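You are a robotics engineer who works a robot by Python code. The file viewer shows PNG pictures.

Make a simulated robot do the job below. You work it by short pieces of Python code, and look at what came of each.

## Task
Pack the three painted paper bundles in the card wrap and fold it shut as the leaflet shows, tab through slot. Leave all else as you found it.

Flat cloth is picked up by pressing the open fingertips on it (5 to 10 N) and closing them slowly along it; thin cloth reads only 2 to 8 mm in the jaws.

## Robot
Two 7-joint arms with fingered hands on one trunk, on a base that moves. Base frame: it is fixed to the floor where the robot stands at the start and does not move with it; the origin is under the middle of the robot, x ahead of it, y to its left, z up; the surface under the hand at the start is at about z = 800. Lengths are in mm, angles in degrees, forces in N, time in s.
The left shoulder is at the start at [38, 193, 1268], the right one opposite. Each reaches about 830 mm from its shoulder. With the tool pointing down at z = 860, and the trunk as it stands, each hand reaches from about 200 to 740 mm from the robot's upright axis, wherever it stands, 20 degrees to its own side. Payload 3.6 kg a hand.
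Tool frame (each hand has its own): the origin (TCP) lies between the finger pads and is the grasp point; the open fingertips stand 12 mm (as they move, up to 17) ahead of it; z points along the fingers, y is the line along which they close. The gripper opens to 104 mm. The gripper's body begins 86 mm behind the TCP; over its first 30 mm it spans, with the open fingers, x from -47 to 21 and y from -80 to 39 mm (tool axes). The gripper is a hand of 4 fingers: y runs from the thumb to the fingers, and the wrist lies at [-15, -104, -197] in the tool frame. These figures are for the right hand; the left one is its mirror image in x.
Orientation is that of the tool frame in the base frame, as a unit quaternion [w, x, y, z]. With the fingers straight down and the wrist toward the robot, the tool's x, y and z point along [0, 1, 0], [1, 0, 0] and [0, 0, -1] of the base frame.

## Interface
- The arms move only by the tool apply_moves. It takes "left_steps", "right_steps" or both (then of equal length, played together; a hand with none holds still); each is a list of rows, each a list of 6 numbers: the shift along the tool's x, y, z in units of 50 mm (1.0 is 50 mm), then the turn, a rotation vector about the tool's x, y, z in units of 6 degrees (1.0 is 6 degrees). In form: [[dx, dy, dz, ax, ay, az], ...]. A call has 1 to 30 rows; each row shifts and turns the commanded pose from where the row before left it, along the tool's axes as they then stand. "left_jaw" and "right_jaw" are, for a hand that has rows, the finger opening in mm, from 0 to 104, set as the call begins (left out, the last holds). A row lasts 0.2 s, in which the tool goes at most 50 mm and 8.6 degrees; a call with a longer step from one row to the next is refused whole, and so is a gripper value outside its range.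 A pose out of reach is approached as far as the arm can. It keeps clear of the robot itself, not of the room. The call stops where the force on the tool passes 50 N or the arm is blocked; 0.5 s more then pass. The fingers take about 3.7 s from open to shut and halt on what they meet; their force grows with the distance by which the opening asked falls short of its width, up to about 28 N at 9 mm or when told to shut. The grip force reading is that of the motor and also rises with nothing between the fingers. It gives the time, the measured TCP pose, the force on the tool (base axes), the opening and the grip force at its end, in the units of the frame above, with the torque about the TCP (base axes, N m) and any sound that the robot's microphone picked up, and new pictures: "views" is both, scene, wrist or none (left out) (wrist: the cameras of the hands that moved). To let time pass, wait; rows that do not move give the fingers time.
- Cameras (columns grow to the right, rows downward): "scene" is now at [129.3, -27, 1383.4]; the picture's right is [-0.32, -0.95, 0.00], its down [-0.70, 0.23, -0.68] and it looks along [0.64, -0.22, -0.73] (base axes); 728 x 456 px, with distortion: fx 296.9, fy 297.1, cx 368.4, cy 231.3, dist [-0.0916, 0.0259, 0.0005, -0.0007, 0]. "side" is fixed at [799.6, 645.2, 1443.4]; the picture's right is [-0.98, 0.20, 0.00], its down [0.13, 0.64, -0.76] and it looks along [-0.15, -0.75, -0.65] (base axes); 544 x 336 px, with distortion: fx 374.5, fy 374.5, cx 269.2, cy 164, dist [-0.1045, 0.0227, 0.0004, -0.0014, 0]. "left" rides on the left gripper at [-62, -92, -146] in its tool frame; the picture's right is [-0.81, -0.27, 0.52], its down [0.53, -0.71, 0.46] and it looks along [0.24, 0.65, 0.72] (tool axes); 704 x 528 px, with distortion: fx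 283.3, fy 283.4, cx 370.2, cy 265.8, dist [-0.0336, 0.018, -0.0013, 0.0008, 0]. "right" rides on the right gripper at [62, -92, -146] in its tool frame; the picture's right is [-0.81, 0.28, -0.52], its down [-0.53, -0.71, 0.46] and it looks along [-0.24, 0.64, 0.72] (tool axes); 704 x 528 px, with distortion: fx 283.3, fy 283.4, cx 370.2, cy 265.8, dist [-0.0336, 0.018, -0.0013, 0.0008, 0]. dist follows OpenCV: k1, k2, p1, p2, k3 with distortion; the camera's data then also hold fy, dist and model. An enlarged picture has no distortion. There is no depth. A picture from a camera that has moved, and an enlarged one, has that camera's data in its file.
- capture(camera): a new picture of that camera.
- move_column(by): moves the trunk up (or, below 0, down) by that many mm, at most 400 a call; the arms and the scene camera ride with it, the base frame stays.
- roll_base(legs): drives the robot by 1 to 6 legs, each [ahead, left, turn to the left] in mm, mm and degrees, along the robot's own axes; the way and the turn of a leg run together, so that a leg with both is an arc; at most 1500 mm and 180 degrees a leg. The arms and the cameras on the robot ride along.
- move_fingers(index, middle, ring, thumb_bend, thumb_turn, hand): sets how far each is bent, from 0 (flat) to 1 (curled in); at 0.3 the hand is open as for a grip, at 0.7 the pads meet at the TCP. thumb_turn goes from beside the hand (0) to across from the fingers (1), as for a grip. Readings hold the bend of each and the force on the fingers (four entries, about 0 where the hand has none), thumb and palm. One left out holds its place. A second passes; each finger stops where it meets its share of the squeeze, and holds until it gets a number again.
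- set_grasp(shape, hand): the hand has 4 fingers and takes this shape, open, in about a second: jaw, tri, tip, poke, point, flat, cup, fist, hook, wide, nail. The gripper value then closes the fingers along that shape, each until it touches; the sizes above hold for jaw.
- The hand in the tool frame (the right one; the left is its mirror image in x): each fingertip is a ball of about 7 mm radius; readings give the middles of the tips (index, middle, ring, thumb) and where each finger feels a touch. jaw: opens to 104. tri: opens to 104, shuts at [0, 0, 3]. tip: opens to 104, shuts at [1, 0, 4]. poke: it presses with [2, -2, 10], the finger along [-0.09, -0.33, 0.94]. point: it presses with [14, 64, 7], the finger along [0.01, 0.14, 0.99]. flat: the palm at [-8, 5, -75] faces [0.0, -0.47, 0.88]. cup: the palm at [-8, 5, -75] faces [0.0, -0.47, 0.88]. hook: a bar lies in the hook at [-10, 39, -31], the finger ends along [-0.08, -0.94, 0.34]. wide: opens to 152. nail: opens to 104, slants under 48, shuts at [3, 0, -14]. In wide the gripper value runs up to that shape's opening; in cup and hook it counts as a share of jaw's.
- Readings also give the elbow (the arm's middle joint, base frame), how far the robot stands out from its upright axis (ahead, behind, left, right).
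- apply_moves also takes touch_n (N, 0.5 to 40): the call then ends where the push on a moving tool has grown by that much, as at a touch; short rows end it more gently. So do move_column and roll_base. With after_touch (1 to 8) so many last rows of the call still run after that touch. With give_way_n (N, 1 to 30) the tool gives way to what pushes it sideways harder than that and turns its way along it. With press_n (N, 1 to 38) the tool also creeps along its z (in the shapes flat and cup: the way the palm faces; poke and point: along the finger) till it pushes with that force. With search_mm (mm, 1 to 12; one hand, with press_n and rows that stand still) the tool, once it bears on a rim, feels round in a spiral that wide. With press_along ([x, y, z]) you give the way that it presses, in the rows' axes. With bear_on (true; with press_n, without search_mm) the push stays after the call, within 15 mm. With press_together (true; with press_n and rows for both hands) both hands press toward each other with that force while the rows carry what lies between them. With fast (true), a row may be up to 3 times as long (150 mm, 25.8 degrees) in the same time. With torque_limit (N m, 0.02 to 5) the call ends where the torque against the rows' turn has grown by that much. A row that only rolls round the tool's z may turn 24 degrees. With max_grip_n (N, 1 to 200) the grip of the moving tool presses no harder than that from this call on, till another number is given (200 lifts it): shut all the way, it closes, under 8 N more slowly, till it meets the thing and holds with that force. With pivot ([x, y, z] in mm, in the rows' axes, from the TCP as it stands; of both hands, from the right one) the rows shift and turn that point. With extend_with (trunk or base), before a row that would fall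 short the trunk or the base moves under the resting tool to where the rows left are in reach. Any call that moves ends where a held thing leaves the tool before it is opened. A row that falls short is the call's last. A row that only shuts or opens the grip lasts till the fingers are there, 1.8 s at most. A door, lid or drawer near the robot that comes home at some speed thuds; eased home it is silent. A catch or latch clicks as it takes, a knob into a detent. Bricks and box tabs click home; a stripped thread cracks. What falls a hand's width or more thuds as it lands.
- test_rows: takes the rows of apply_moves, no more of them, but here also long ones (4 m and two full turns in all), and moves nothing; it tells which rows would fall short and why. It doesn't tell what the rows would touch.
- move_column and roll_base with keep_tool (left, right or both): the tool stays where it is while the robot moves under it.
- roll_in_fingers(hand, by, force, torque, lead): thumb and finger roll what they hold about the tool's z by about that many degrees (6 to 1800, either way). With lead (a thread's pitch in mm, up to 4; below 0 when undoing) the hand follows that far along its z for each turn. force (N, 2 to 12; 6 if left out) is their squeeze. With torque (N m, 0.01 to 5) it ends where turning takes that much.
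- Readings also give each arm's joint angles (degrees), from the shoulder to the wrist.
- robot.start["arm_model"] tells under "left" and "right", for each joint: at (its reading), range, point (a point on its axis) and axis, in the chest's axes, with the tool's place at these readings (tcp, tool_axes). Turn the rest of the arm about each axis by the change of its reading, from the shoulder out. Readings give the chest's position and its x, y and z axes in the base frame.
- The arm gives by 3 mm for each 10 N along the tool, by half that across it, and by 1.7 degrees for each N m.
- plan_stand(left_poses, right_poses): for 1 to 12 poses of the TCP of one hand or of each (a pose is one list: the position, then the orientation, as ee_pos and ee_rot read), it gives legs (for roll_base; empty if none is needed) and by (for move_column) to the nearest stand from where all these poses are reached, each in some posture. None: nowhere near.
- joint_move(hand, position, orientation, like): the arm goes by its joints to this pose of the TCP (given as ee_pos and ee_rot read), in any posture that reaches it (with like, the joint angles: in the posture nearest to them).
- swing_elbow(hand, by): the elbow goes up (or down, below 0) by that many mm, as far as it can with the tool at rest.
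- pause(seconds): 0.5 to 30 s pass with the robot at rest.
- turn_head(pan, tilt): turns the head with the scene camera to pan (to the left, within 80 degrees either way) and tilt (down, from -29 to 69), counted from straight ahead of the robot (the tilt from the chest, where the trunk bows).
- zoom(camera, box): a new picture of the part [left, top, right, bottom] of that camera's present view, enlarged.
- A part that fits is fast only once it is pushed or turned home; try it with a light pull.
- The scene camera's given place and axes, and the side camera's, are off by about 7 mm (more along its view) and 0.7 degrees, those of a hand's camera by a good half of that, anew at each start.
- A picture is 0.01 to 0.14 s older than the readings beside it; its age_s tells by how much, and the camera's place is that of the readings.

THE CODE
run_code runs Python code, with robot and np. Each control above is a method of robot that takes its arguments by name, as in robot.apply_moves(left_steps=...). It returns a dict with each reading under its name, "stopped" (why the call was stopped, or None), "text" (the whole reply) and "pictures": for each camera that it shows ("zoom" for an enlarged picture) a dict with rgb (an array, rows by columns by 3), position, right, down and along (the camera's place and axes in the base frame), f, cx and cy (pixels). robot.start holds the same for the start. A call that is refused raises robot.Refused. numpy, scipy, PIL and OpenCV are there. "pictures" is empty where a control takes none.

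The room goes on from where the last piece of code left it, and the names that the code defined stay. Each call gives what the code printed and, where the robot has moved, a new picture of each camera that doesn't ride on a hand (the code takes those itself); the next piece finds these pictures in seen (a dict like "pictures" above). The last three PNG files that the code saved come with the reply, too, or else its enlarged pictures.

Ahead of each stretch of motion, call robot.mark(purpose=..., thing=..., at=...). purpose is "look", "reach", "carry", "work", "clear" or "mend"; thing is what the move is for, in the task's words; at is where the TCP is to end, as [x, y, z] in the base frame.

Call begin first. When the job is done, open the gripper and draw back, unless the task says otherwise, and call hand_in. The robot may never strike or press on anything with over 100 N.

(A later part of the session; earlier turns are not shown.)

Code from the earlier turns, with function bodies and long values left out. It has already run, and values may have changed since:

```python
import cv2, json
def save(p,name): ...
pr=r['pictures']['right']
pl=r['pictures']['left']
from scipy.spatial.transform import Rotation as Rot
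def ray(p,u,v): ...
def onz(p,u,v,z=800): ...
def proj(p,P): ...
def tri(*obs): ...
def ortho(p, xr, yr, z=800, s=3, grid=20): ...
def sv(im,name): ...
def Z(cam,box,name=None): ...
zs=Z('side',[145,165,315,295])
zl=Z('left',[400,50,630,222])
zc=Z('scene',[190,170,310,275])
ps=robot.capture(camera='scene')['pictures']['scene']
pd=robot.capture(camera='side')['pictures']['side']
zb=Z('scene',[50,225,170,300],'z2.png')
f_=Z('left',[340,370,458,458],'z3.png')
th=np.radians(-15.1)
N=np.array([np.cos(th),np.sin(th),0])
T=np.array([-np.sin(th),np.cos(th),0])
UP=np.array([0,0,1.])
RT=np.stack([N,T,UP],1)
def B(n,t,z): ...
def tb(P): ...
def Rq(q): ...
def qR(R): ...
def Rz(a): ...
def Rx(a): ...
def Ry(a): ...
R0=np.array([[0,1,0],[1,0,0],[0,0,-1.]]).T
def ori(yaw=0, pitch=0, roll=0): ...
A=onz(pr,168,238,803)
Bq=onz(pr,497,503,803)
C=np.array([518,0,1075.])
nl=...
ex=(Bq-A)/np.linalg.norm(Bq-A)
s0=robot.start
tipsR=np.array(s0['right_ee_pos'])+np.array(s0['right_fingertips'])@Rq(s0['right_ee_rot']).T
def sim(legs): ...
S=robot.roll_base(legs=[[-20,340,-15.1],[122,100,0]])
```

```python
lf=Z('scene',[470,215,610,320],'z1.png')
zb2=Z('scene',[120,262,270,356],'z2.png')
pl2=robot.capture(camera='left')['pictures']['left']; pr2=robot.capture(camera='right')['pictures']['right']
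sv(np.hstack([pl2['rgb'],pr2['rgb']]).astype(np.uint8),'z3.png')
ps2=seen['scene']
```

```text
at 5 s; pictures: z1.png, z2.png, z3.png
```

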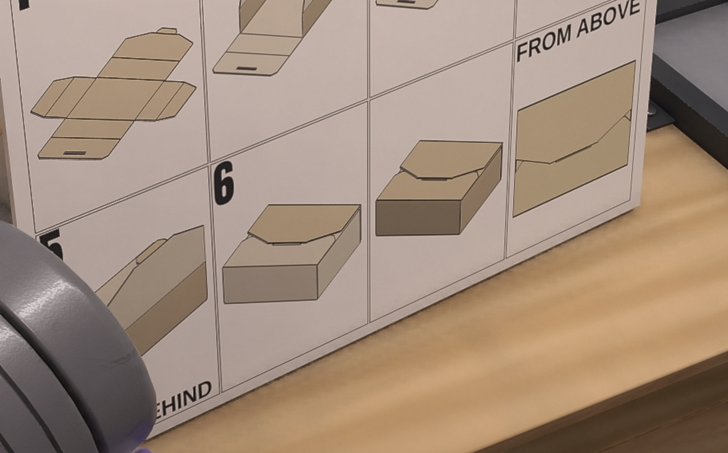

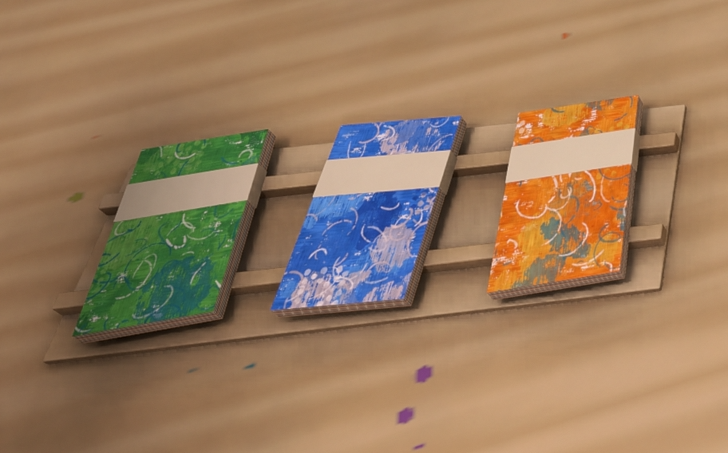

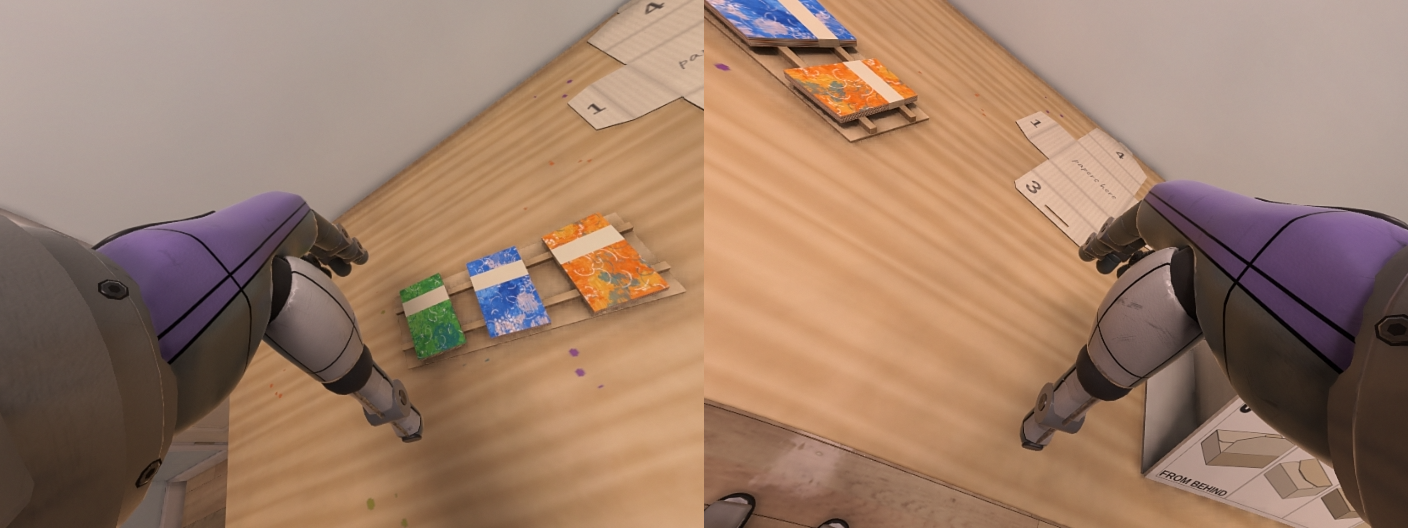

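```python
zl2b=Z('left',[385,190,704,400],'z1.png'); zr2b=Z('right',[0,0,240,180],'z2.png'); zc2=Z('scene',[265,182,415,278],'z3.png')
```

```text
at 5 s; pictures: z1.png, z2.png, z3.png
```

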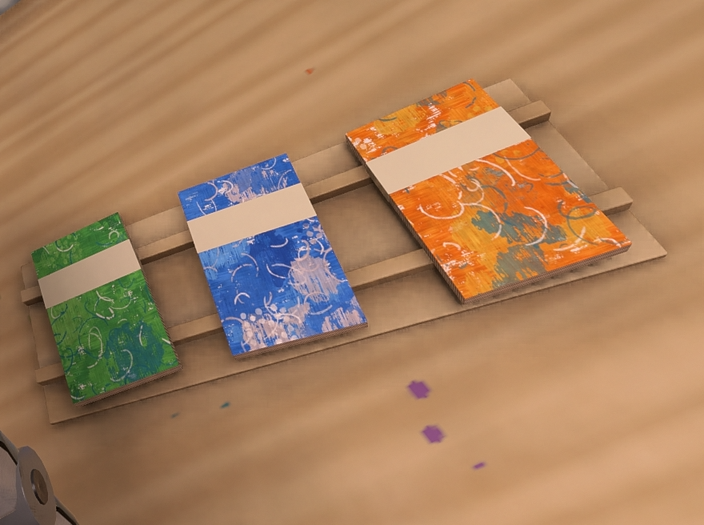

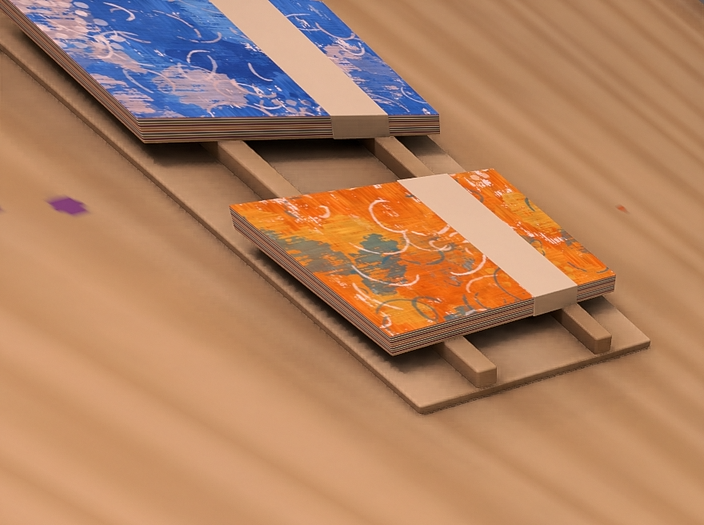

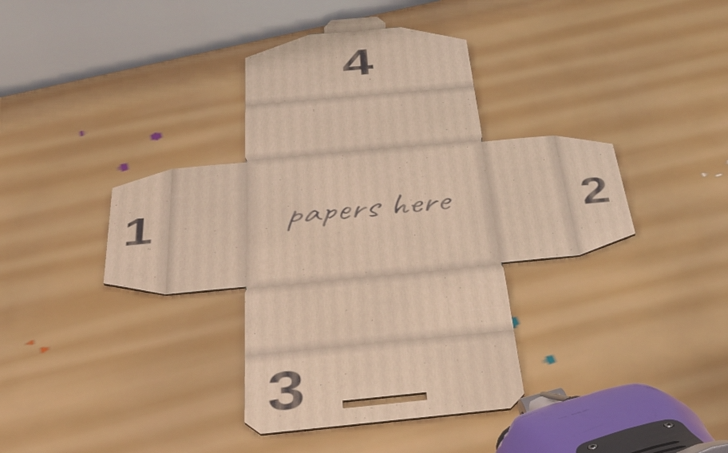

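```python
zl2=Z('left',[504,0,704,170],'z1.png'); zr2=Z('right',[290,105,470,245],'z2.png'); zsh=Z('side',[345,150,445,212],'z3.png')
```

```text
at 5 s; pictures: z1.png, z2.png, z3.png
```

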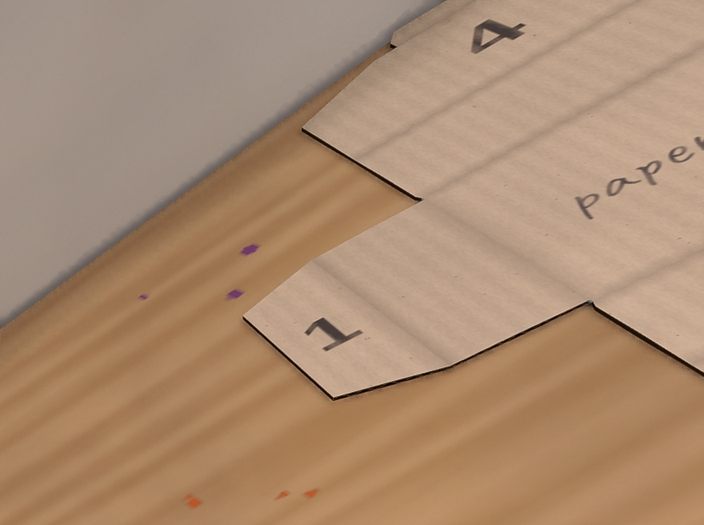

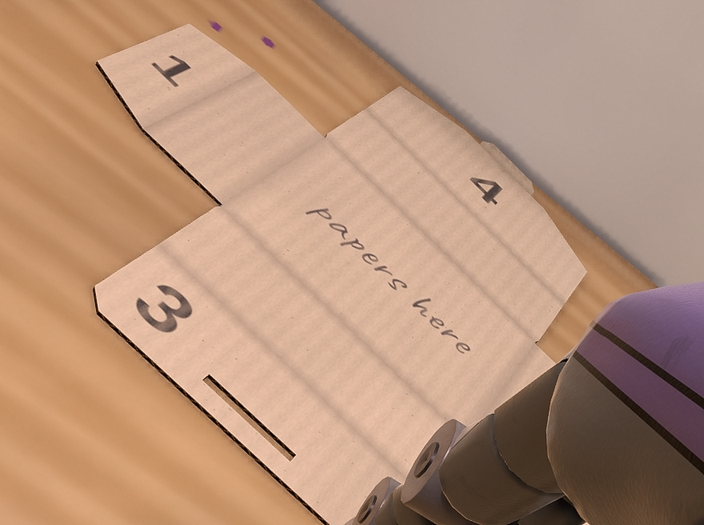

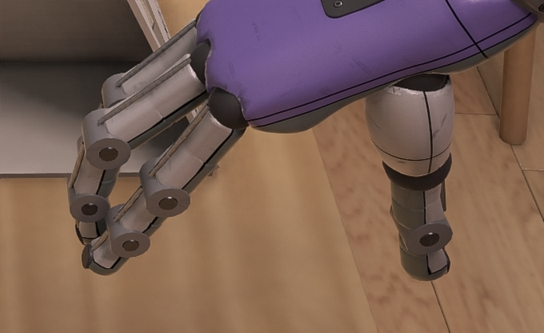

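```python
from scipy.optimize import least_squares
for p in (zs,zsh,pd): p['cam']='side'
for p in (zl,zl2,zl2b,f_,pl,pl2): p['cam']='left'
for p in (zc,zc2,zb,zb2,ps,ps2): p['cam']='scene'
for p in (zr2,zr2b,pr,pr2): p['cam']='right'
OBS={
'cFL':[(zs,301,231),(zl,158,354),(zc,248,254),(zc2,246,287.5),(zl2,592,301),(zr2,221,205)],
'cFR':[(zs,351,108),(zl,464,254),(zc,458,279),(zc2,502,263)],
'cBL':[(zs,190,204),(zl,156,236),(zc,320,151),(zc2,246,162),(zl2,421,199),(zr2,326,137)],
'cBR':[(zs,252,86),(zl,429,128),(zc2,482,141),(zr2,536,343)],
'f1a':[(zs,253,308),(zl,28,380),(zc,146,228),(zc2,104,284),(zl2,333,397),(zr2,98,62)],
'f1b':[(zs,164,285),(zl,35,298),(zc,203,152),(zc2,112,187),(zl2,244,317),(zr2,189,24)],
'f2a':[(zs,361,49),(zl,675,164),(zc2,635,234)],
'f2b':[(zs,292,36),(zl,630,67),(zc2,612,144)],
'f4L':[(zs,89,179),(zl,155,142),(zc,373,66),(zc2,246,58),(zl2,302,128),(zr2,402,87)],
'f4R':[(zs,160,67),(zl,405,29),(zc,557,83),(zc2,467,39),(zr2,586,270)],
'd_teal':[(zs,426,111),(zl,540,350),(zc,442,369),(zc2,550,359)],
'd_p1':[(zs,126.5,249),(zl,73,241),(zc,264,117),(zc2,156,136),(zl2,249.5,249),(zr2,267.5,42)],
'd_p2':[(zs,144.5,275),(zl,45,277),(zc,224,137),(zc2,123.5,167),(zl2,234.5,294),(zr2,215.5,26)],
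'd_p3':[(zb,259,392),(zb2,424,373.5),(zl2b,419,389),(zr2b,69,205)],
'd_p4':[(zb,216,429),(zb2,405,415),(zl2b,433,434)],
'd_o':[(zb,605,81),(zb2,565,35.5),(zl2b,309,71),(zr2b,622,208)],
'oFL':[(zb,335,323),(zb2,487,292),(zl2b,464,298),(zr2b,230,205)],
'oFR':[(zb,465,335),(zb2,620,271),(zl2b,632,241),(zr2b,392,335)],
'oBR':[(zb,602,157),(zb2,638,95),(zl2b,473,79),(zr2b,616,274)],
'oBL':[(zb,482,149),(zb2,518,112),(zl2b,347,133),(zr2b,493,168)],
'bFL':[(zb2,271,309),(zl2b,232,355)],
'bFR':[(zb2,404,299),(zl2b,367,321),(zr2b,138,118)],
'bBR':[(zb,434,139),(zb2,460,116),(zl2b,286,153),(zr2b,439,114)],
'bBL':[(zb,323,122),(zb2,341,125),(zl2b,179,191)],
'gFL':[(zb2,72,335),(zl2b,76,403)],
'gFR':[(zb2,214,311),(zl2b,179,364)],
'gBR':[(zb,262,110),(zb2,269,129),(zl2b,118,212)],
'gBL':[(zb,146,103),(zb2,141,149),(zl2b,31,251)],
'oFRb':[(zb,475,346),(zb2,625,279),(zr2b,392,356)],
'trayFR':[(zb,515,364),(zb2,661,288),(zl2b,667,253),(zr2b,421,408)],
'leafBL':[(pr,168,238),(ps,299,348),(pd,385,181),(pr2,442,475)],
}
def tipsW(S,h): return np.array(S[h+'_ee_pos'])+np.array(S[h+'_fingertips'])@Rq(S[h+'_ee_rot']).T
FIX=[(zsh,421,262,tipsW(S,'right')[3],4),(zsh,106,258,tipsW(S,'right')[0],4),(f_,420,325,tipsW(s0,'left')[3],12)]
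CAMS=['scene','side','left','right']; CAL={c:np.zeros(6) for c in CAMS}
def cor(p,cal=None,cam=None):
    c=(cal or CAL)[cam or p['cam']]
    R=np.stack([p['right'],p['down'],p['along']],1); q=dict(p)
    R2=R@Rot.from_rotvec(np.radians(c[3:])).as_matrix()
    q['position']=np.array(p['position'])+R@c[:3]; q['right'],q['down'],q['along']=R2.T; q['raw']=p
    return q
def BA(zprior=(800,3)):
    global CAL,PT
    names=list(OBS); X0=np.concatenate([np.zeros(24),[800]]+[tri(*OBS[k])[0] for k in names])
    def res(x):
        cal={c:x[6*i:6*i+6] for i,c in enumerate(CAMS)}; cache={}
        def g(p):
            if id(p) not in cache: cache[id(p)]=cor(p,cal)
            return cache[id(p)]
        r=[]
        for j,k in enumerate(names):
            P=x[25+3*j:28+3*j]
            for p,u,v in OBS[k]: r+=list((proj(g(p),P)-[u,v])/1.5)
            if k.startswith('d_'): r.append((P[2]-x[24])/0.1)
        for p,u,v,P,s in FIX: r+=list((proj(g(p),P)-[u,v])/s)
        for c in CAMS:
            s=1 if c in('scene','side') else .55
            r+=list(cal[c]/(np.array([5,5,8,.5,.5,.5])*s))
        r.append((x[24]-zprior[0])/zprior[1])
        return np.array(r)
    o=least_squares(res,X0); x=o.x
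    CAL={c:x[6*i:6*i+6] for i,c in enumerate(CAMS)}; PT={k:x[25+3*j:28+3*j] for j,k in enumerate(names)}
    print('rms',np.sqrt(np.mean(o.fun**2)),'table',x[24])
    for c in CAMS: print(c,np.round(CAL[c],2).tolist())
    for k in names: print(k,tb(PT[k]),np.array([np.linalg.norm(proj(cor(p),PT[k])-[u,v]) for p,u,v in OBS[k]]))
BA()
```

```text
rms 0.4290393659455459 table 801.9225338892642
scene [-1.01, -0.58, -2.8, -0.64, -0.0, 0.32]
side [-2.57, -2.77, -3.27, -0.03, 0.11, -0.0]
left [-3.58, -4.11, 0.79, 0.3, 0.17, -0.07]
right [-0.29, -0.58, 9.85, 0.27, 0.02, -0.23]
cFL [692.3 375.7 803.3] [0.9 0.8 1.2 0.3 0.3 0.5]
cFR [661.9 237.6 803.7] [0.7 0.9 0.8 0.4]
cBL [790.1 354.3 802.6] [1.3 0.7 1.3 1.5 0.9 0.9]
cBR [758.3 216.8 803.6] [0.7 0.6 0.3 0.3]
f1a [721.7 448.8 803.2] [1.5 0.9 1.  0.9 1.4 0.8]
f1b [792.9 433.3 803.4] [0.3 0.4 0.6 1.2 0.9 0.3]
f2a [658.3 158.9 802.9] [0.9 0.3 0.1]
f2b [729.6 143.3 803.2] [0.1 0.5 0.7]
f4L [881.7 334.7 803.3] [0.4 0.2 1.4 0.6 1.  1.9]
f4R [851.6 196.1 803.5] [0.5 0.9 0.7 1.5 1.4]
d_teal [592.  235.7 801.9] [0.5 1.  1.7 1. ]
d_p1 [830.4 401.7 801.9] [0.8 0.6 1.2 0.6 0.9 0.7]
d_p2 [810.2 424.5 801.9] [0.6 0.4 0.5 0.5 0.7 0.4]
d_p3 [507.2 644.6 801.9] [0.3 0.3 0.4 0.2]
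d_p4 [490.3 651.9 801.9] [0.5 0.3 0.4]
d_o [677.6 578.1 801.9] [0.3 0.6 0.6 0.1]
oFL [526.5 610.9 821.4] [1.  0.4 0.3 0.3]
oFR [517.3 553.4 821.5] [0.7 1.3 0.8 0.7]
oBR [610.7 538.7 821.6] [1.1 0.2 0.9 0.1]
oBL [619.2 595.5 822.3] [0.8 0.8 0.2 0.9]
bFL [550.2 702.5 820.7] [0.5 0.6]
bFR [535.7 646.2 821.2] [0.8 0.1 0.5]
bBR [628.  623.3 821.1] [1.3 0.9 0.5 0.7]
bBL [640.8 678.6 822.7] [0.4 0.2 0.8]
gFL [563.6 781.5 825.2] [0.1 0.1]
gFR [557.9 726.5 820.8] [0.1 0.2]
gBR [651.2 713.  821.4] [0.3 0.5 0.4]
gBL [659.2 770.3 822.1] [0.7 0.2 1.2]
oFRb [516.6 553.5 813.7] [0.2 0.3 0. ]
trayFR [512.2 540.9 804.3] [1.4 1.2 0.2 0.9]
leafBL [353.4 131.  805.9] [1.7 1.5 0.8 1.4]
at 5 s; pictures: none, as the robot has not moved
```

```python
Z('right',[485,405,603,493],'z1.png'); Z('scene',[498,240,590,297],'z2.png'); zt=Z('right',[380,125,450,178],'z3.png')
```

```text
at 5 s; pictures: z1.png, z2.png, z3.png
```

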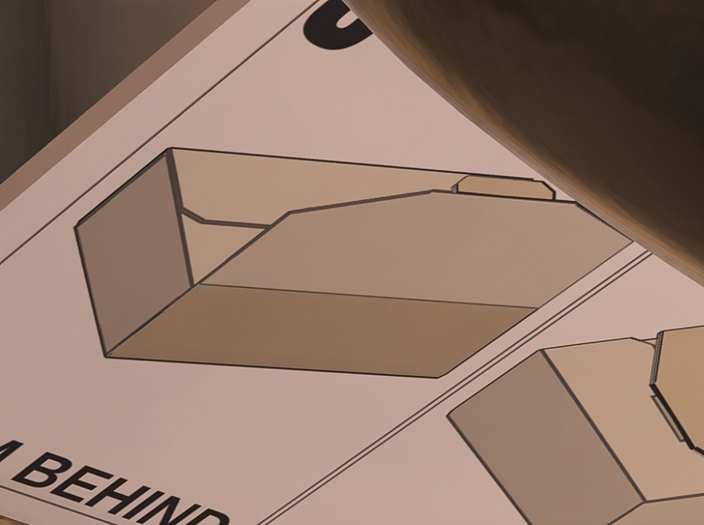

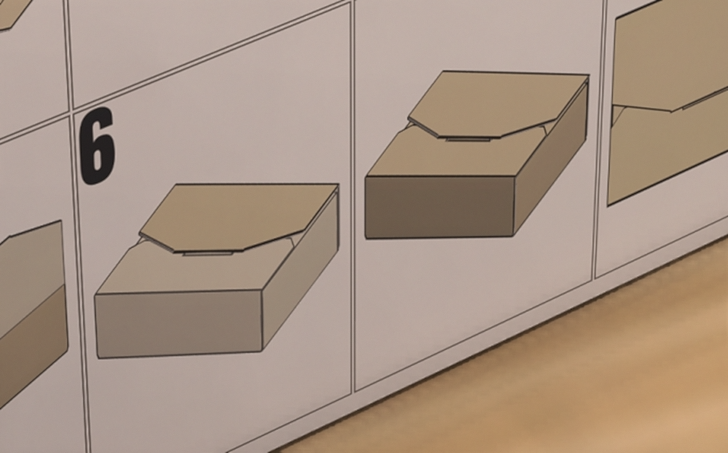

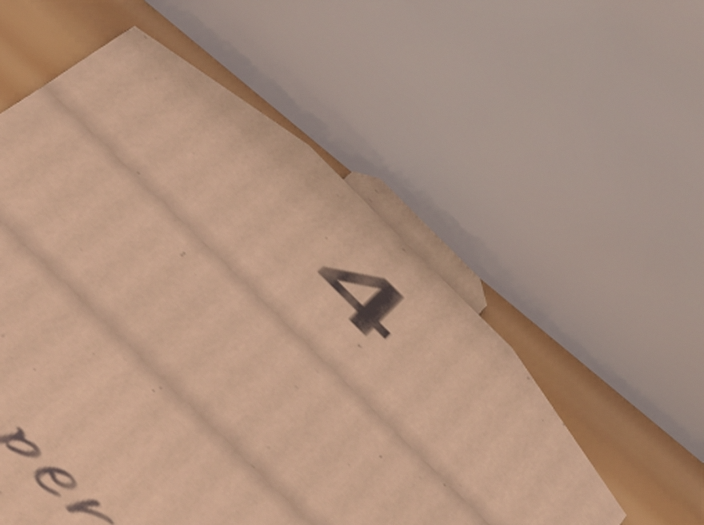

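```python
def pose(S,h): return np.array(S[h+'_ee_pos'],float),Rq(S[h+'_ee_rot'])
def Zat(cam,P,w,name=None,ref=None):
    ref=ref or robot.capture(camera=cam)['pictures'][cam]; ref['cam']=cam
    H,W=ref['rgb'].shape[:2]; u,v=proj(cor(ref),P); h=w*H/W
    u=np.clip(u,w/2,W-w/2); v=np.clip(v,h/2,H-h/2)
    p=Z(cam,[round(u-w/2),round(v-h/2),round(u+w/2),round(v+h/2)],name); p['cam']=cam
    return cor(p)
def crop(p,P,r,s):
    u,v=proj(p,P); M=np.array([[s,0,-(u-r)*s],[0,s,-(v-r)*s]])
    return cv2.warpAffine(np.asarray(p['rgb']).astype(np.uint8),M,(int(2*r*s),int(2*r*s)),flags=cv2.INTER_CUBIC)
tr=tipsW(S,'right'); tl=tipsW(S,'left')
a=Zat('side',tr[3],91); b=Zat('side',tr[0],91); c=Zat('scene',tl[3],122); d=Zat('scene',tl[0],122); e=Zat('right',tr[3],118); f2=Zat('right',tr[0],118)
sv(np.vstack([np.hstack([crop(a,tr[3],50,4),crop(b,tr[0],50,4),crop(e,tr[3],200,1)]),np.hstack([crop(c,tl[3],50,4),crop(d,tl[0],50,4),crop(f2,tr[0],200,1)])]),'z1.png')
print(tb(tri((cor(ps),272,197),(cor(ps2),453,187))[0]),tri((cor(ps),272,197),(cor(ps2),453,187))[1])
print('edge',[tb(onz(cor(p),u,v,802))[:2] for p,u,v in [(pl,704,442),(pl,400,459),(pr2,0,399),(pr2,440,514),(pd,452,330)]])
```

```text
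[ 502.9  143.9 1069.7] [0.7570330049670674, 0.75703300496714]
edge [array([299. , 276.6]), array([298.6, 521. ]), array([298.3, 455.7]), array([325.1, 124.5]), array([294.2, 516.2])]
at 5 s; pictures: z1.png
```

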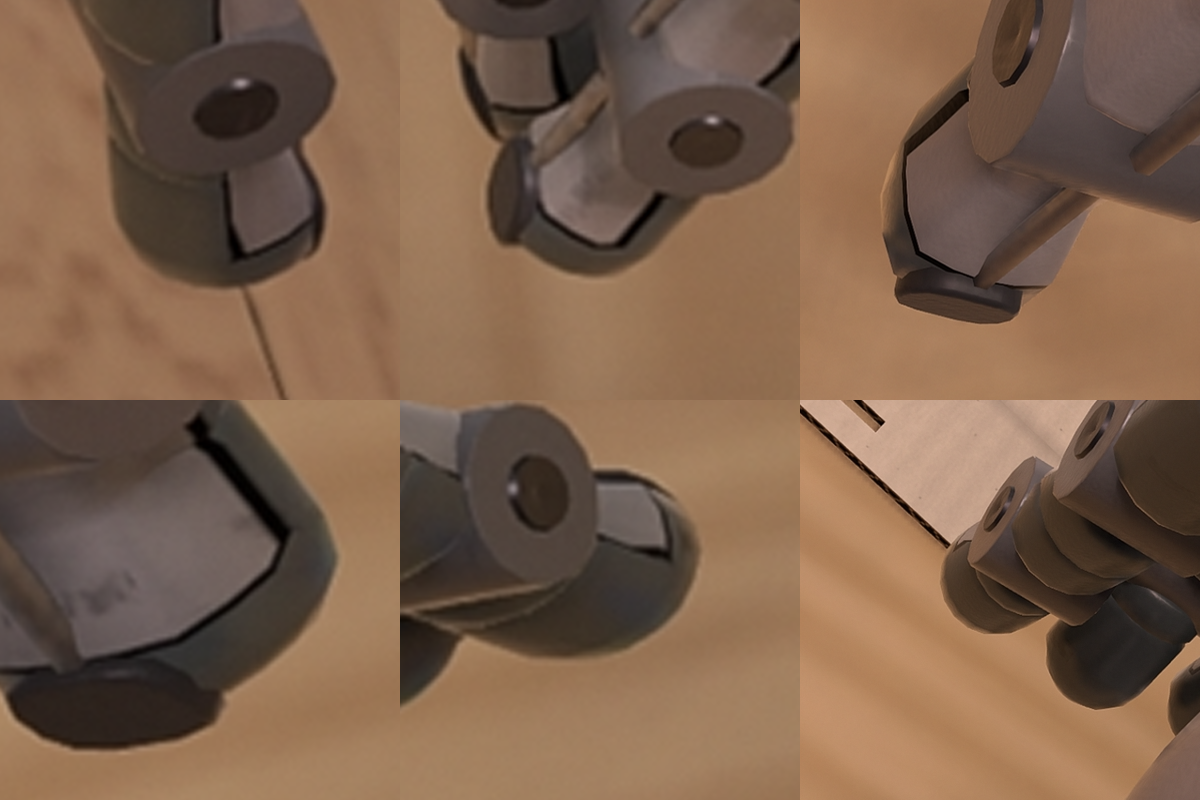

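```python
from scipy.interpolate import PchipInterpolator
from scipy.spatial.transform import Slerp
def path(p0,Ra,wps,v=40,w=7.5):
    P=[p0]+[np.asarray(a[0],float) for a in wps]; Rs=[Ra]+[a[1] for a in wps]
    c=[0]
    for i in range(len(wps)):
        vv=wps[i][2] if len(wps[i])>2 else v
        c.append(c[-1]+max(np.linalg.norm(P[i+1]-P[i])/vv,np.degrees(Rot.from_matrix(Rs[i].T@Rs[i+1]).magnitude())/w,1e-3))
    return np.array(c),PchipInterpolator(c,np.array(P)),Slerp(c,Rot.from_matrix(np.array(Rs)))
def torows(p,R,poses):
    rows=[]
    for p2,R2 in poses:
        rows.append([float(x) for x in list(R.T@(p2-p)/50)+list(np.degrees(Rot.from_matrix(R.T@R2).as_rotvec())/6)]); p,R=p2,R2
    return rows
def sample(pt,n,ease=True):
    c,fp,fr=pt; wt=np.ones(n)
    if ease and n>=4: wt[0]=wt[-1]=.5
    s=np.clip(np.cumsum(wt)/wt.sum()*c[-1],0,c[-1])
    return [(fp(x),fr(x).as_matrix()) for x in s]
def okrows(rows): return all(np.linalg.norm(r[:3])<=.995 and np.linalg.norm(r[3:])*6<=8.5 for r in rows)
def plan(left=None,right=None,v=40,w=7.5,ease=True):
    W={h:x for h,x in (('left',left),('right',right)) if x}
    pts={h:path(*pose(S,h),W[h],v,w) for h in W}
    n=int(np.ceil(max(pt[0][-1] for pt in pts.values()))); n+= 1 if (ease and n>=3) else 0
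    while True:
        out={h+'_steps':torows(*pose(S,h),sample(pts[h],n,ease)) for h in W}
        if all(okrows(r) for r in out.values()): return out
        n+=1
def show(*hs):
    print('t',S['time_s'],'stopped',S['stopped'],[l for l in S['text'].split('\n') if 'sound' in l or 'heard' in l or 'click' in l])
    for h in hs or ('left','right'):
        p,R=pose(S,h); Rl=RT.T@R
        print(h,'tcp',tb(p),'y',np.round(Rl[:,1],2).tolist(),'z',np.round(Rl[:,2],2).tolist(),'F',tb(S[h+'_contact_force']),'w',S[h+'_grip_width'],'g',S[h+'_grasp_force'],'ff',S[h+'_finger forces'])
        print('  tips',tb(tipsW(S,h)).round(1).tolist(),'q',S[h+'_joint angles'],'elb',tb(S[h+'_elbow']))
def go(left=None,right=None,v=40,w=7.5,ease=True,hold=0,**kw):
    global S
    pl_=plan(left,right,v,w,ease)
    for k in pl_: pl_[k]+= [[0.]*6]*hold
    n=len(next(iter(pl_.values())))
    for i in range(0,n,30):
        S=robot.apply_moves(**{k:r[i:i+30] for k,r in pl_.items()},**kw)
        if S['stopped']: break
    return S
def test(left=None,right=None,v=50,w=8):
    print(robot.test_rows(**{k:r[:30] for k,r in plan(left,right,v,w,False).items()})['text'])
def mark(purpose,thing,at): robot.mark(purpose=purpose,thing=thing,at=[round(float(x),1) for x in at])
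WC=np.array([725.6,296.1]); WY=-12.3
def Wp(v,u,z,c=None,y=None):
    c=WC if c is None else c; y=WY if y is None else y
    return B(c[0],c[1],0)+RT@Rz(y)@np.array([v,u,z],float)
Ra=ori(WY-12); Pa=Wp(-68,25,815)
print(tb(Pa))
test(left=[(Pa+UP*45,Ra),(Pa,Ra),(Wp(-68,25,815,(425,445),0),ori(-12))])
```

```text
[664.5 335.  815. ]
every row is in reach
left fingertips at the last pose, as now bent (base frame): [[554.0, 297.0, 811.0], [563.0, 312.0, 810.0], [571.0, 326.0, 814.0], [453.0, 357.0, 812.0]]
at 5 s; pictures: scene, side
```

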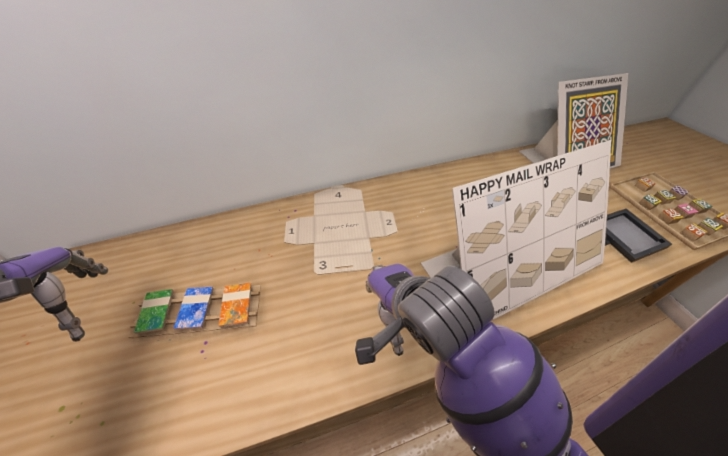

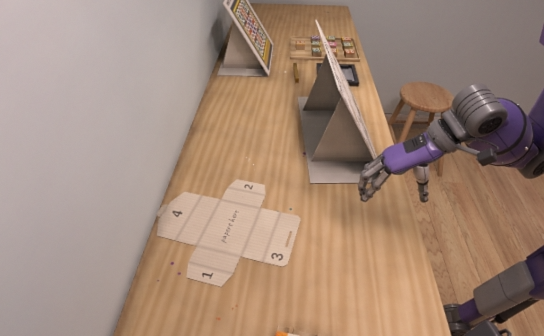

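```python
Ra=ori(WY-20); Pa=Wp(-68,25,835)
mark('reach','card wrap',Pa)
go(left=[(Pa+UP*50+B(-15,45,0),Ra),(Pa,Ra)],right=[(B(380,262,915),ori(20))],left_jaw=60)
show(); print(S['left_fingertips'],S['left_bend'],S['chest position'])
```

```text
t 8.1 stopped None []
left tcp [666.2 336.8 831.2] y [0.85, -0.53, -0.01] z [-0.01, 0.01, -1.0] F [ 0.1 -0.2 -0.5] w 59.4 g 0.0 ff [0.1, 0.1, 0.1, 0.0, 0.0, 0.1]
  tips [[695.1, 311.6, 827.0], [703.3, 326.2, 827.4], [712.2, 339.5, 830.3], [634.2, 357.9, 828.4]] q [69.0, -6.9, -52.5, 38.5, 32.0, -45.4, 6.5] elb [ 351.7  561.2 1093.9]
right tcp [378.9 264.2 915.8] y [0.94, 0.34, 0.01] z [0.01, 0.0, -1.0] F [-0.1  0.8 -0.5] w 103.6 g 0.1 ff [0.0, 0.1, 0.0, 0.0, 0.0, 0.1]
  tips [[431.3, 290.0, 913.0], [438.0, 274.1, 912.1], [443.7, 258.8, 916.3], [323.6, 244.1, 913.5]] q [1.7, 26.2, -6.4, 142.7, 22.4, -83.1, 6.8] elb [ 47.1 102.4 986.3]
[[-5.9, 37.9, 3.9], [10.8, 37.1, 3.5], [26.8, 37.5, 0.6], [0.8, -38.3, 3.1]] [0.47, 0.47, 0.47, 0.48, 1.0] [185.5, 394.8, 1274.3]
at 8 s; pictures: scene, side
```

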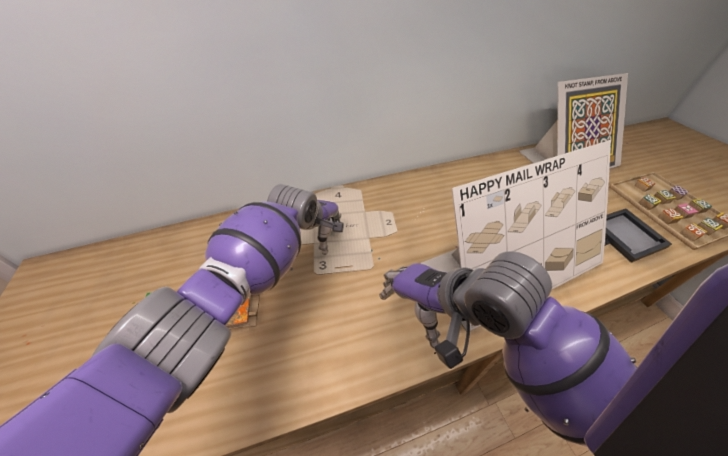

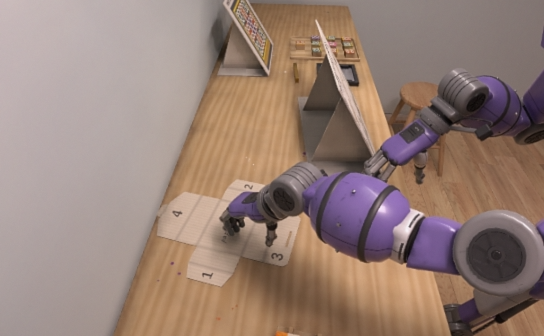

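```python
p,R=pose(S,'left')
mark('reach','card wrap',p-UP*19)
go(left=[(p-UP*24,R@Rx(-0.9))],v=3,touch_n=3)
show('left'); print(S['text'])
```

```text
t 10.4 stopped stopped in row 9 (left hand): the force on the tool changed by as much as was asked; the commanded pose now lies on the row's line, as far along as the tool got []
left tcp [666.7 334.6 813.9] y [0.85, -0.53, 0.01] z [0.01, -0.01, -1.0] F [0.8 0.1 0.8] w 59.4 g 0.1 ff [0.0, 0.0, 0.1, 0.0, 0.4, 0.1]
  tips [[695.7, 309.4, 810.5], [703.9, 324.0, 810.8], [712.8, 337.3, 813.7], [634.8, 355.7, 810.3]] q [72.7, -6.4, -68.0, 32.9, 44.1, -37.0, 10.5] elb [ 355.6  560.8 1104.9]
time_s: 10.4
left_ee_pos: [730.9, 149.4, 813.9]
left_ee_rot: [0.006, 0.931, 0.364, 0.001]
left_contact_force: [0.8, -0.1, 0.8]
left_ft_torque: [0.02, 0.0, 0.01]
left_grip_width: 59.4
left_grasp_force: 0.1
left_shape: jaw
left_bend: [0.47, 0.47, 0.47, 0.48, 1.0]
left_finger forces: [0.0, 0.0, 0.1, 0.0, 0.4, 0.1]
left_fingertips: [[-5.9, 37.9, 3.9], [10.8, 37.1, 3.5], [26.8, 37.5, 0.6], [0.8, -38.3, 3.1]]
left_touch: [-, -, -, [-3.4, -43.1, 11.9]]
left_joint angles: [72.7, -6.4, -68.0, 32.9, 44.1, -37.0, 10.5]
left_elbow: [489.4, 448.8, 1104.9]
right_ee_pos: [434.7, 156.4, 915.9]
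right_ee_rot: [0.002, 0.676, 0.737, 0.002]
right_contact_force: [-0.7, -0.9, 0.4]
right_ft_torque: [-0.01, -0.01, 0.01]
right_grip_width: 103.6
right_grasp_force: 0.0
right_shape: jaw
right_bend: [0.3, 0.3, 0.3, 0.3, 0.97]
right_finger forces: [0.0, 0.0, 0.0, 0.0, 0.0, 0.0]
right_fingertips: [[6.2, 58.1, 3.1], [-11.0, 58.9, 4.0], [-27.3, 59.1, -0.2], [0.0, -58.8, 2.0]]
right_joint angles: [1.7, 26.2, -6.4, 142.6, 22.3, -83.1, 6.8]
right_elbow: [72.1, 86.6, 986.3]
left joints allow a turn about the tool's z of: [0.0, -40.0]
trunk travel left (down, up): [-492.0, 44.0]
robot x, y, heading: [166.1, 400.2, -15.6]
stands out: [682.0, 260.0, 260.0, 394.0]
chest position: [185.5, 394.7, 1274.4]
chest axes: [[0.9217, -0.2587, -0.2891], [0.2703, 0.9628, 0.0], [0.2784, -0.0781, 0.9573]]
head pan, tilt: [-18.4, 47.2]
stopped in row 9 (left hand): the force on the tool changed by as much as was asked; the commanded pose now lies on the row's line, as far along as the tool got
at 10 s; pictures: scene, side
```

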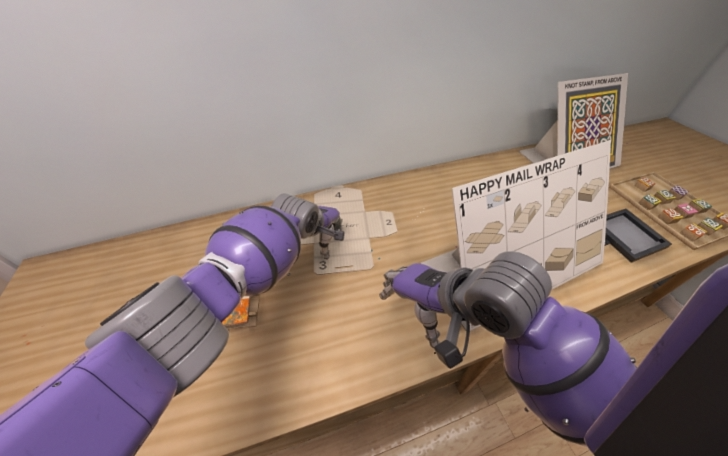

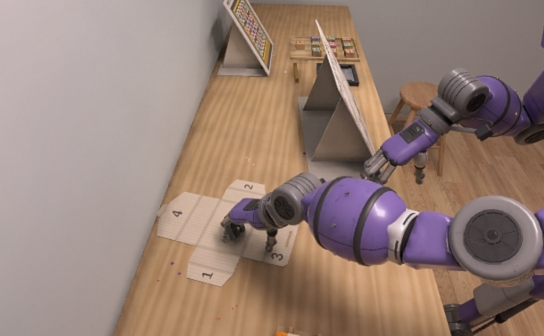

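```python
p,R=pose(S,'left')
rel=Rz(-WY)@(tb(p)-np.array([*WC,0])); print(rel)
z=p[2]
mark('work','card wrap',Wp(rel[0],rel[1],z,(620,325),-8))
S=robot.apply_moves(left_steps=[[0,0,0,0.2,0,0],[0]*6],press_n=6)
show('left'); print(S.get('left_touch'))
```

```text
[-65.7  25.1 813.9]
t 11.1 stopped None []
left tcp [667.3 334.9 813.6] y [0.85, -0.53, 0.0] z [0.0, -0.0, -1.0] F [-0.1  1.3  8.9] w 58.3 g 0.1 ff [6.4, 1.9, 0.0, 0.0, 0.8, 0.1]
  tips [[694.6, 310.7, 810.2], [704.0, 324.8, 809.6], [713.3, 337.6, 813.2], [635.3, 356.0, 810.3]] q [73.3, -8.1, -67.7, 29.7, 45.1, -36.7, 8.7] elb [ 357.1  546.8 1111.4]
[[-9.3, 39.6, 12.3], [7.8, 36.4, 12.0], None, [-4.4, -41.6, 12.2]]
at 11 s; pictures: scene, side
```

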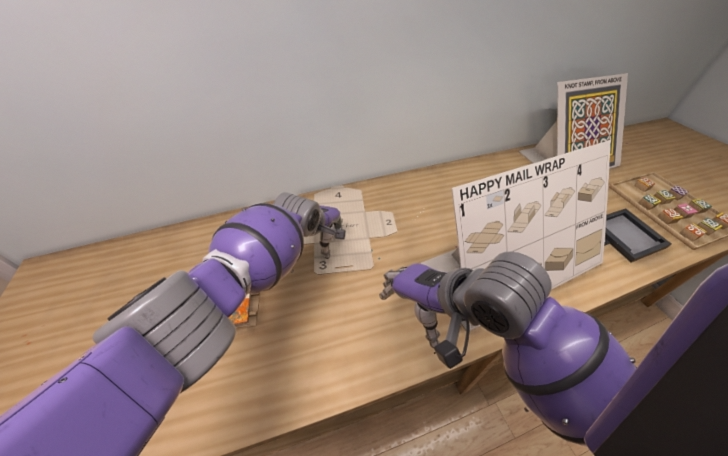

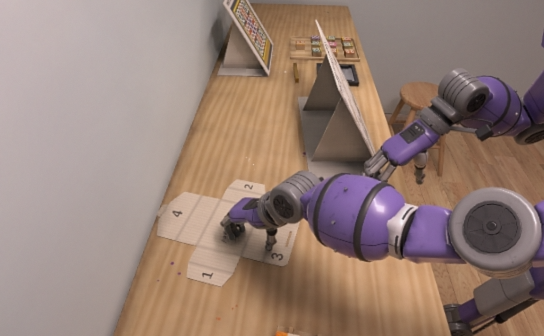

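```python
print(S['left_fingertips'])
p,R=pose(S,'left'); z=p[2]
go(left=[(Wp(rel[0],rel[1],z,(660,315),-10),Rz(2.3)@R@Rx(-0.4))],v=20,press_n=6)
show('left'); print(S.get('left_touch'))
```

```text
[[-5.9, 36.0, 3.6], [11.0, 36.4, 4.2], [26.8, 37.5, 0.6], [0.8, -38.3, 3.1]]
t 12.6 stopped None []
left tcp [599.6 350.8 812.8] y [0.87, -0.5, 0.01] z [0.01, -0.0, -1.0] F [-1.3  0.8  5. ] w 48.2 g 0.2 ff [3.3, 1.9, 0.1, 0.0, 0.1, 0.0]
  tips [[624.2, 330.9, 808.8], [636.0, 343.1, 809.9], [645.5, 355.3, 812.5], [575.6, 363.8, 809.0]] q [63.7, 7.8, -69.9, 67.2, 26.9, -50.5, 32.7] elb [ 331.6  634.4 1063.4]
[[-7.9, 32.8, 11.9], [8.2, 33.8, 11.6], None, None]
at 13 s; pictures: scene, side
```

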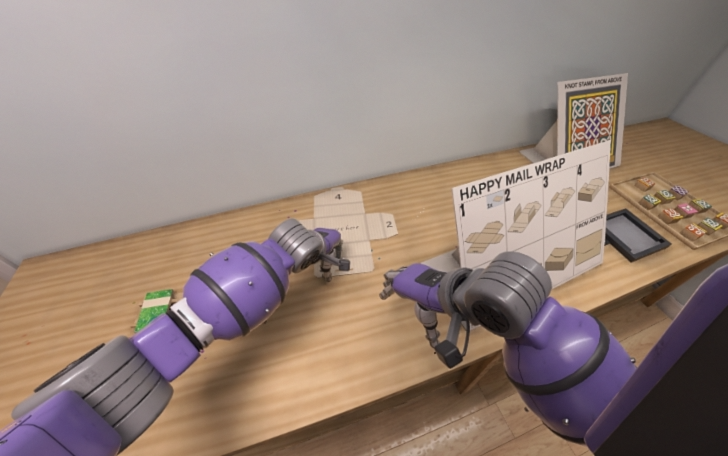

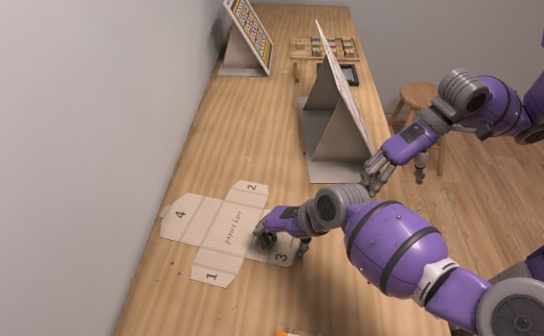

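```python
p,R=pose(S,'left')
Ra=ori(WY-20,-7)
mark('mend','card wrap',B(622,345,830))
go(left=[(p+UP*14+B(3,0,0),R),(B(622,345,832),Ra)],v=20,left_jaw=104)
S=robot.set_grasp(shape='wide',hand='left')
show('left'); print(S['left_fingertips'],S['left_bend'])
def orthoT(p,nr,tr_,z=801.5,s=2.5,grid=20):
    ns=np.arange(nr[1],nr[0],-1/s); ts=np.arange(tr_[1],tr_[0],-1/s)
    Tt,Nn=np.meshgrid(ts,ns); P=Nn[...,None]*N+Tt[...,None]*T+z*UP
    uv=proj(p,P).astype(np.float32)
    im=cv2.remap(np.asarray(p['rgb']).astype(np.uint8),uv[...,0],uv[...,1],cv2.INTER_CUBIC)
    for x in range(int(np.ceil(nr[0]/grid)*grid),int(nr[1]),grid):
        r_=int(round((nr[1]-x)*s)); cv2.putText(im,str(x),(2,r_+4),0,0.38,(0,0,255),1)
        for y in range(int(np.ceil(tr_[0]/grid)*grid),int(tr_[1]),grid):
            cv2.circle(im,(int(round((tr_[1]-y)*s)),r_),1,(0,0,255),-1)
    for y in range(int(np.ceil(tr_[0]/grid)*grid),int(tr_[1]),grid):
        cv2.putText(im,str(y),(int(round((tr_[1]-y)*s))-12,12),0,0.38,(0,0,255),1)
    return im
import io,contextlib
with contextlib.redirect_stdout(io.StringIO()) as o: BA((800,0.2))
print(o.getvalue())
```

```text
t 14.6 stopped None []
left tcp [619.  346.1 831.1] y [0.84, -0.53, -0.12] z [-0.11, 0.06, -0.99] F [0.5 0.1 0.3] w 147.2 g 0.0 ff [0.0, 0.0, 0.0, 0.0, 0.0, 0.0]
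  tips [[686.3, 297.2, 834.3], [694.1, 311.2, 833.2], [704.6, 325.2, 836.9], [550.5, 389.1, 854.9]] q [70.9, 0.9, -68.8, 53.1, 40.0, -54.4, 20.1] elb [ 354.1  599.3 1094.9]
[[-5.6, 82.0, -13.4], [10.4, 81.3, -12.3], [27.8, 82.2, -16.1], [-0.1, -83.2, -13.6]] [0.14, 0.17, 0.14, 0.0, 1.0]
rms 0.43495307048054893 table 800.0306342060228
scene [-1.08, 0.11, -1.84, -0.68, 0.02, 0.32]
side [-2.85, -3.2, -2.67, -0.13, 0.13, -0.1]
left [-3.27, -3.57, 1.98, 0.26, 0.23, -0.03]
right [-0.96, 0.03, 10.84, 0.22, 0.01, -0.25]
cFL [692.1 375.6 801.5] [0.7 0.7 1.2 0.3 0.3 0.5]
cFR [661.8 237.5 802. ] [0.5 0.8 0.7 0.4]
cBL [789.9 354.1 800.8] [1.2 0.7 1.3 1.5 0.9 0.9]
cBR [758.2 216.6 801.8] [0.8 0.7 0.4 0.3]
f1a [721.5 448.7 801.4] [1.7 0.9 0.9 0.9 1.5 0.9]
f1b [792.8 433.2 801.5] [0.3 0.4 0.6 1.3 0.9 0.3]
f2a [658.1 158.8 801.2] [1.  0.4 0. ]
f2b [729.6 143.1 801.3] [0.1 0.4 0.7]
f4L [881.6 334.5 801.3] [0.3 0.1 1.4 0.5 0.9 1.9]
f4R [851.6 196.  801.5] [0.5 1.  0.8 1.5 1.4]
d_teal [592.  235.6 800. ] [0.3 0.8 1.8 1. ]
d_p1 [830.2 401.6 800. ] [0.9 0.6 1.2 0.5 0.9 0.7]
d_p2 [810.1 424.4 800. ] [0.5 0.4 0.5 0.4 0.7 0.5]
d_p3 [507.2 644.8 800. ] [0.4 0.3 0.4 0.3]
d_p4 [490.3 652.1 800. ] [0.6 0.4 0.5]
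d_o [677.6 578.1 800. ] [0.3 0.6 0.6 0.1]
oFL [526.4 611.  819.6] [1.  0.4 0.3 0.3]
oFR [517.3 553.5 819.8] [0.7 1.3 0.7 0.7]
oBR [610.6 538.7 819.8] [1.1 0.2 0.9 0.1]
oBL [619.2 595.6 820.4] [0.8 0.8 0.2 0.9]
bFL [550.3 702.7 818.7] [0.5 0.6]
bFR [535.7 646.3 819.3] [0.8 0.1 0.5]
bBR [628.1 623.3 819.2] [1.3 0.9 0.6 0.7]
bBL [640.9 678.7 820.7] [0.5 0.2 0.9]
gFL [563.9 781.9 823. ] [0.1 0.1]
gFR [558.  726.8 818.8] [0.1 0.2]
gBR [651.3 713.1 819.5] [0.3 0.6 0.5]
gBL [659.4 770.6 820.1] [0.8 0.2 1.3]
oFRb [516.5 553.6 812. ] [0.3 0.3 0. ]
trayFR [512.1 540.9 802.5] [1.4 1.1 0.3 0.8]
leafBL [353.2 130.8 804.6] [1.7 1.5 0.8 1.4]
at 15 s; pictures: scene, side
```

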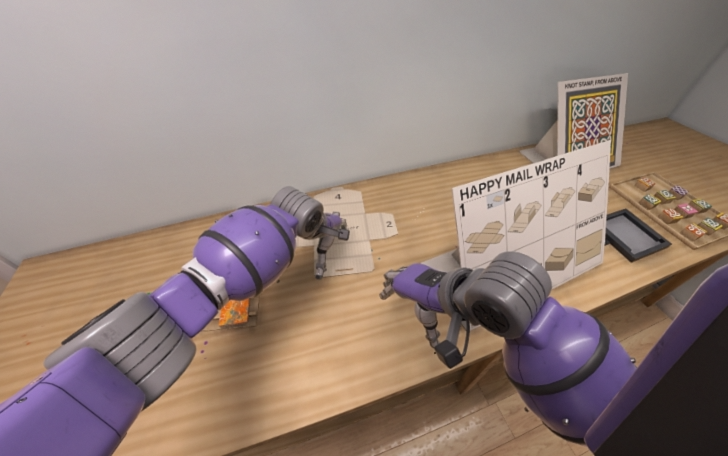

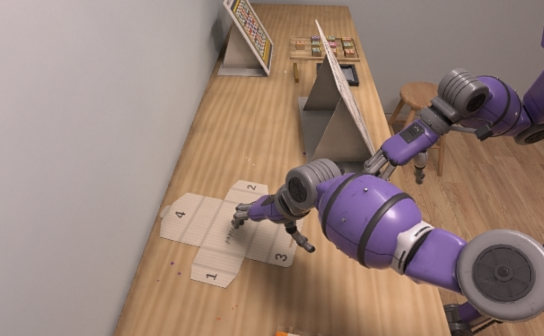

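```python
p,R=pose(S,'left')
Ra=ori(WY-20,-4,-3)
mark('reach','card wrap',B(622,343,802))
go(left=[(B(622,343,812),Ra,8),(B(622,343,796),Ra,3)],touch_n=3,ease=False)
show('left'); print(S['left_fingertips'],S.get('left_touch'))
```

```text
t 16.8 stopped stopped in row 7 (left hand): the force on the tool changed by as much as was asked; the commanded pose now lies on the row's line, as far along as the tool got []
left tcp [624.  340.  801.9] y [0.84, -0.53, -0.07] z [-0.09, -0.0, -1.0] F [0.1 0.2 1.4] w 151.8 g 0.0 ff [0.0, 0.8, 0.1, 0.0, 0.0, 0.0]
  tips [[691.7, 291.7, 810.8], [701.7, 304.5, 808.7], [711.2, 317.8, 811.2], [554.5, 384.7, 823.4]] q [68.3, -0.4, -67.5, 47.1, 41.1, -46.0, 16.3] elb [ 347.9  589.9 1082.6]
[[-5.2, 82.2, -14.7], [11.0, 83.9, -13.5], [27.2, 84.7, -16.8], [-0.2, -84.0, -15.4]] [None, [14.9, 87.8, -7.0], None, None]
at 17 s; pictures: scene, side
```

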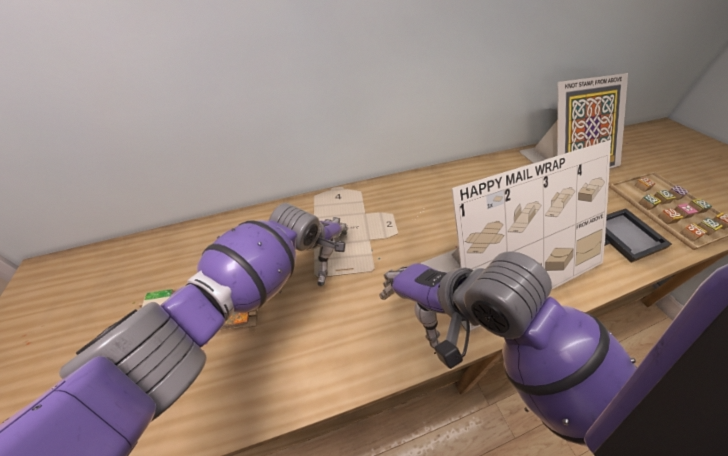

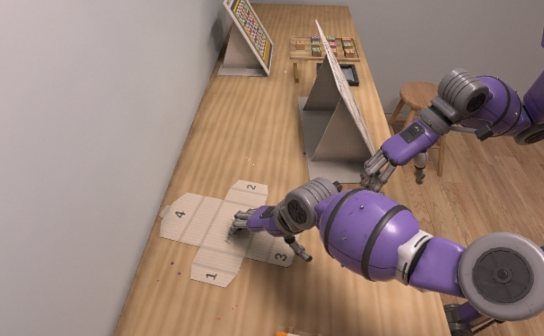

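```python
WC=np.array([719.5,298.5])
p,R=pose(S,'left'); z=p[2]
rel=Rz(-WY)@(tb(p)-np.array([*WC,0])); Rd=R.copy()
mark('work','card wrap',Wp(rel[0],rel[1],z,(670,311),-10))
S=robot.apply_moves(left_steps=[[0]*6],press_n=5,press_along=[float(x) for x in R.T@(-UP)])
z=pose(S,'left')[0][2]
go(left=[(Wp(rel[0],rel[1],z,(670,311),-10),Rz(2.3)@Rd)],v=15,press_n=5,press_along=[float(x) for x in R.T@(-UP)])
show('left'); print(S['left_fingertips'],S.get('left_touch'))
a=Zat('side',B(670,311,801),200); sv(orthoT(a,(490,870),(130,510)),'z1.png')
```

```text
t 18.6 stopped None []
left tcp [574.4 349.8 800.5] y [0.87, -0.5, -0.06] z [-0.08, -0.01, -1.0] F [ 2.8 -1.6  4.7] w 151.8 g 0.1 ff [0.0, 4.7, 0.0, 0.0, 0.0, 0.0]
  tips [[644.2, 304.7, 810.5], [653.9, 316.8, 808.8], [662.5, 331.6, 810.9], [502.7, 391.5, 820.8]] q [61.4, 8.0, -68.2, 68.4, 29.7, -53.0, 31.1] elb [ 326.9  641.2 1052. ]
[[-5.2, 82.2, -14.7], [10.2, 84.7, -13.9], [27.2, 84.7, -16.8], [-0.2, -84.0, -15.4]] [None, [16.0, 89.1, -6.7], None, None]
at 19 s; pictures: scene, side, z1.png
```

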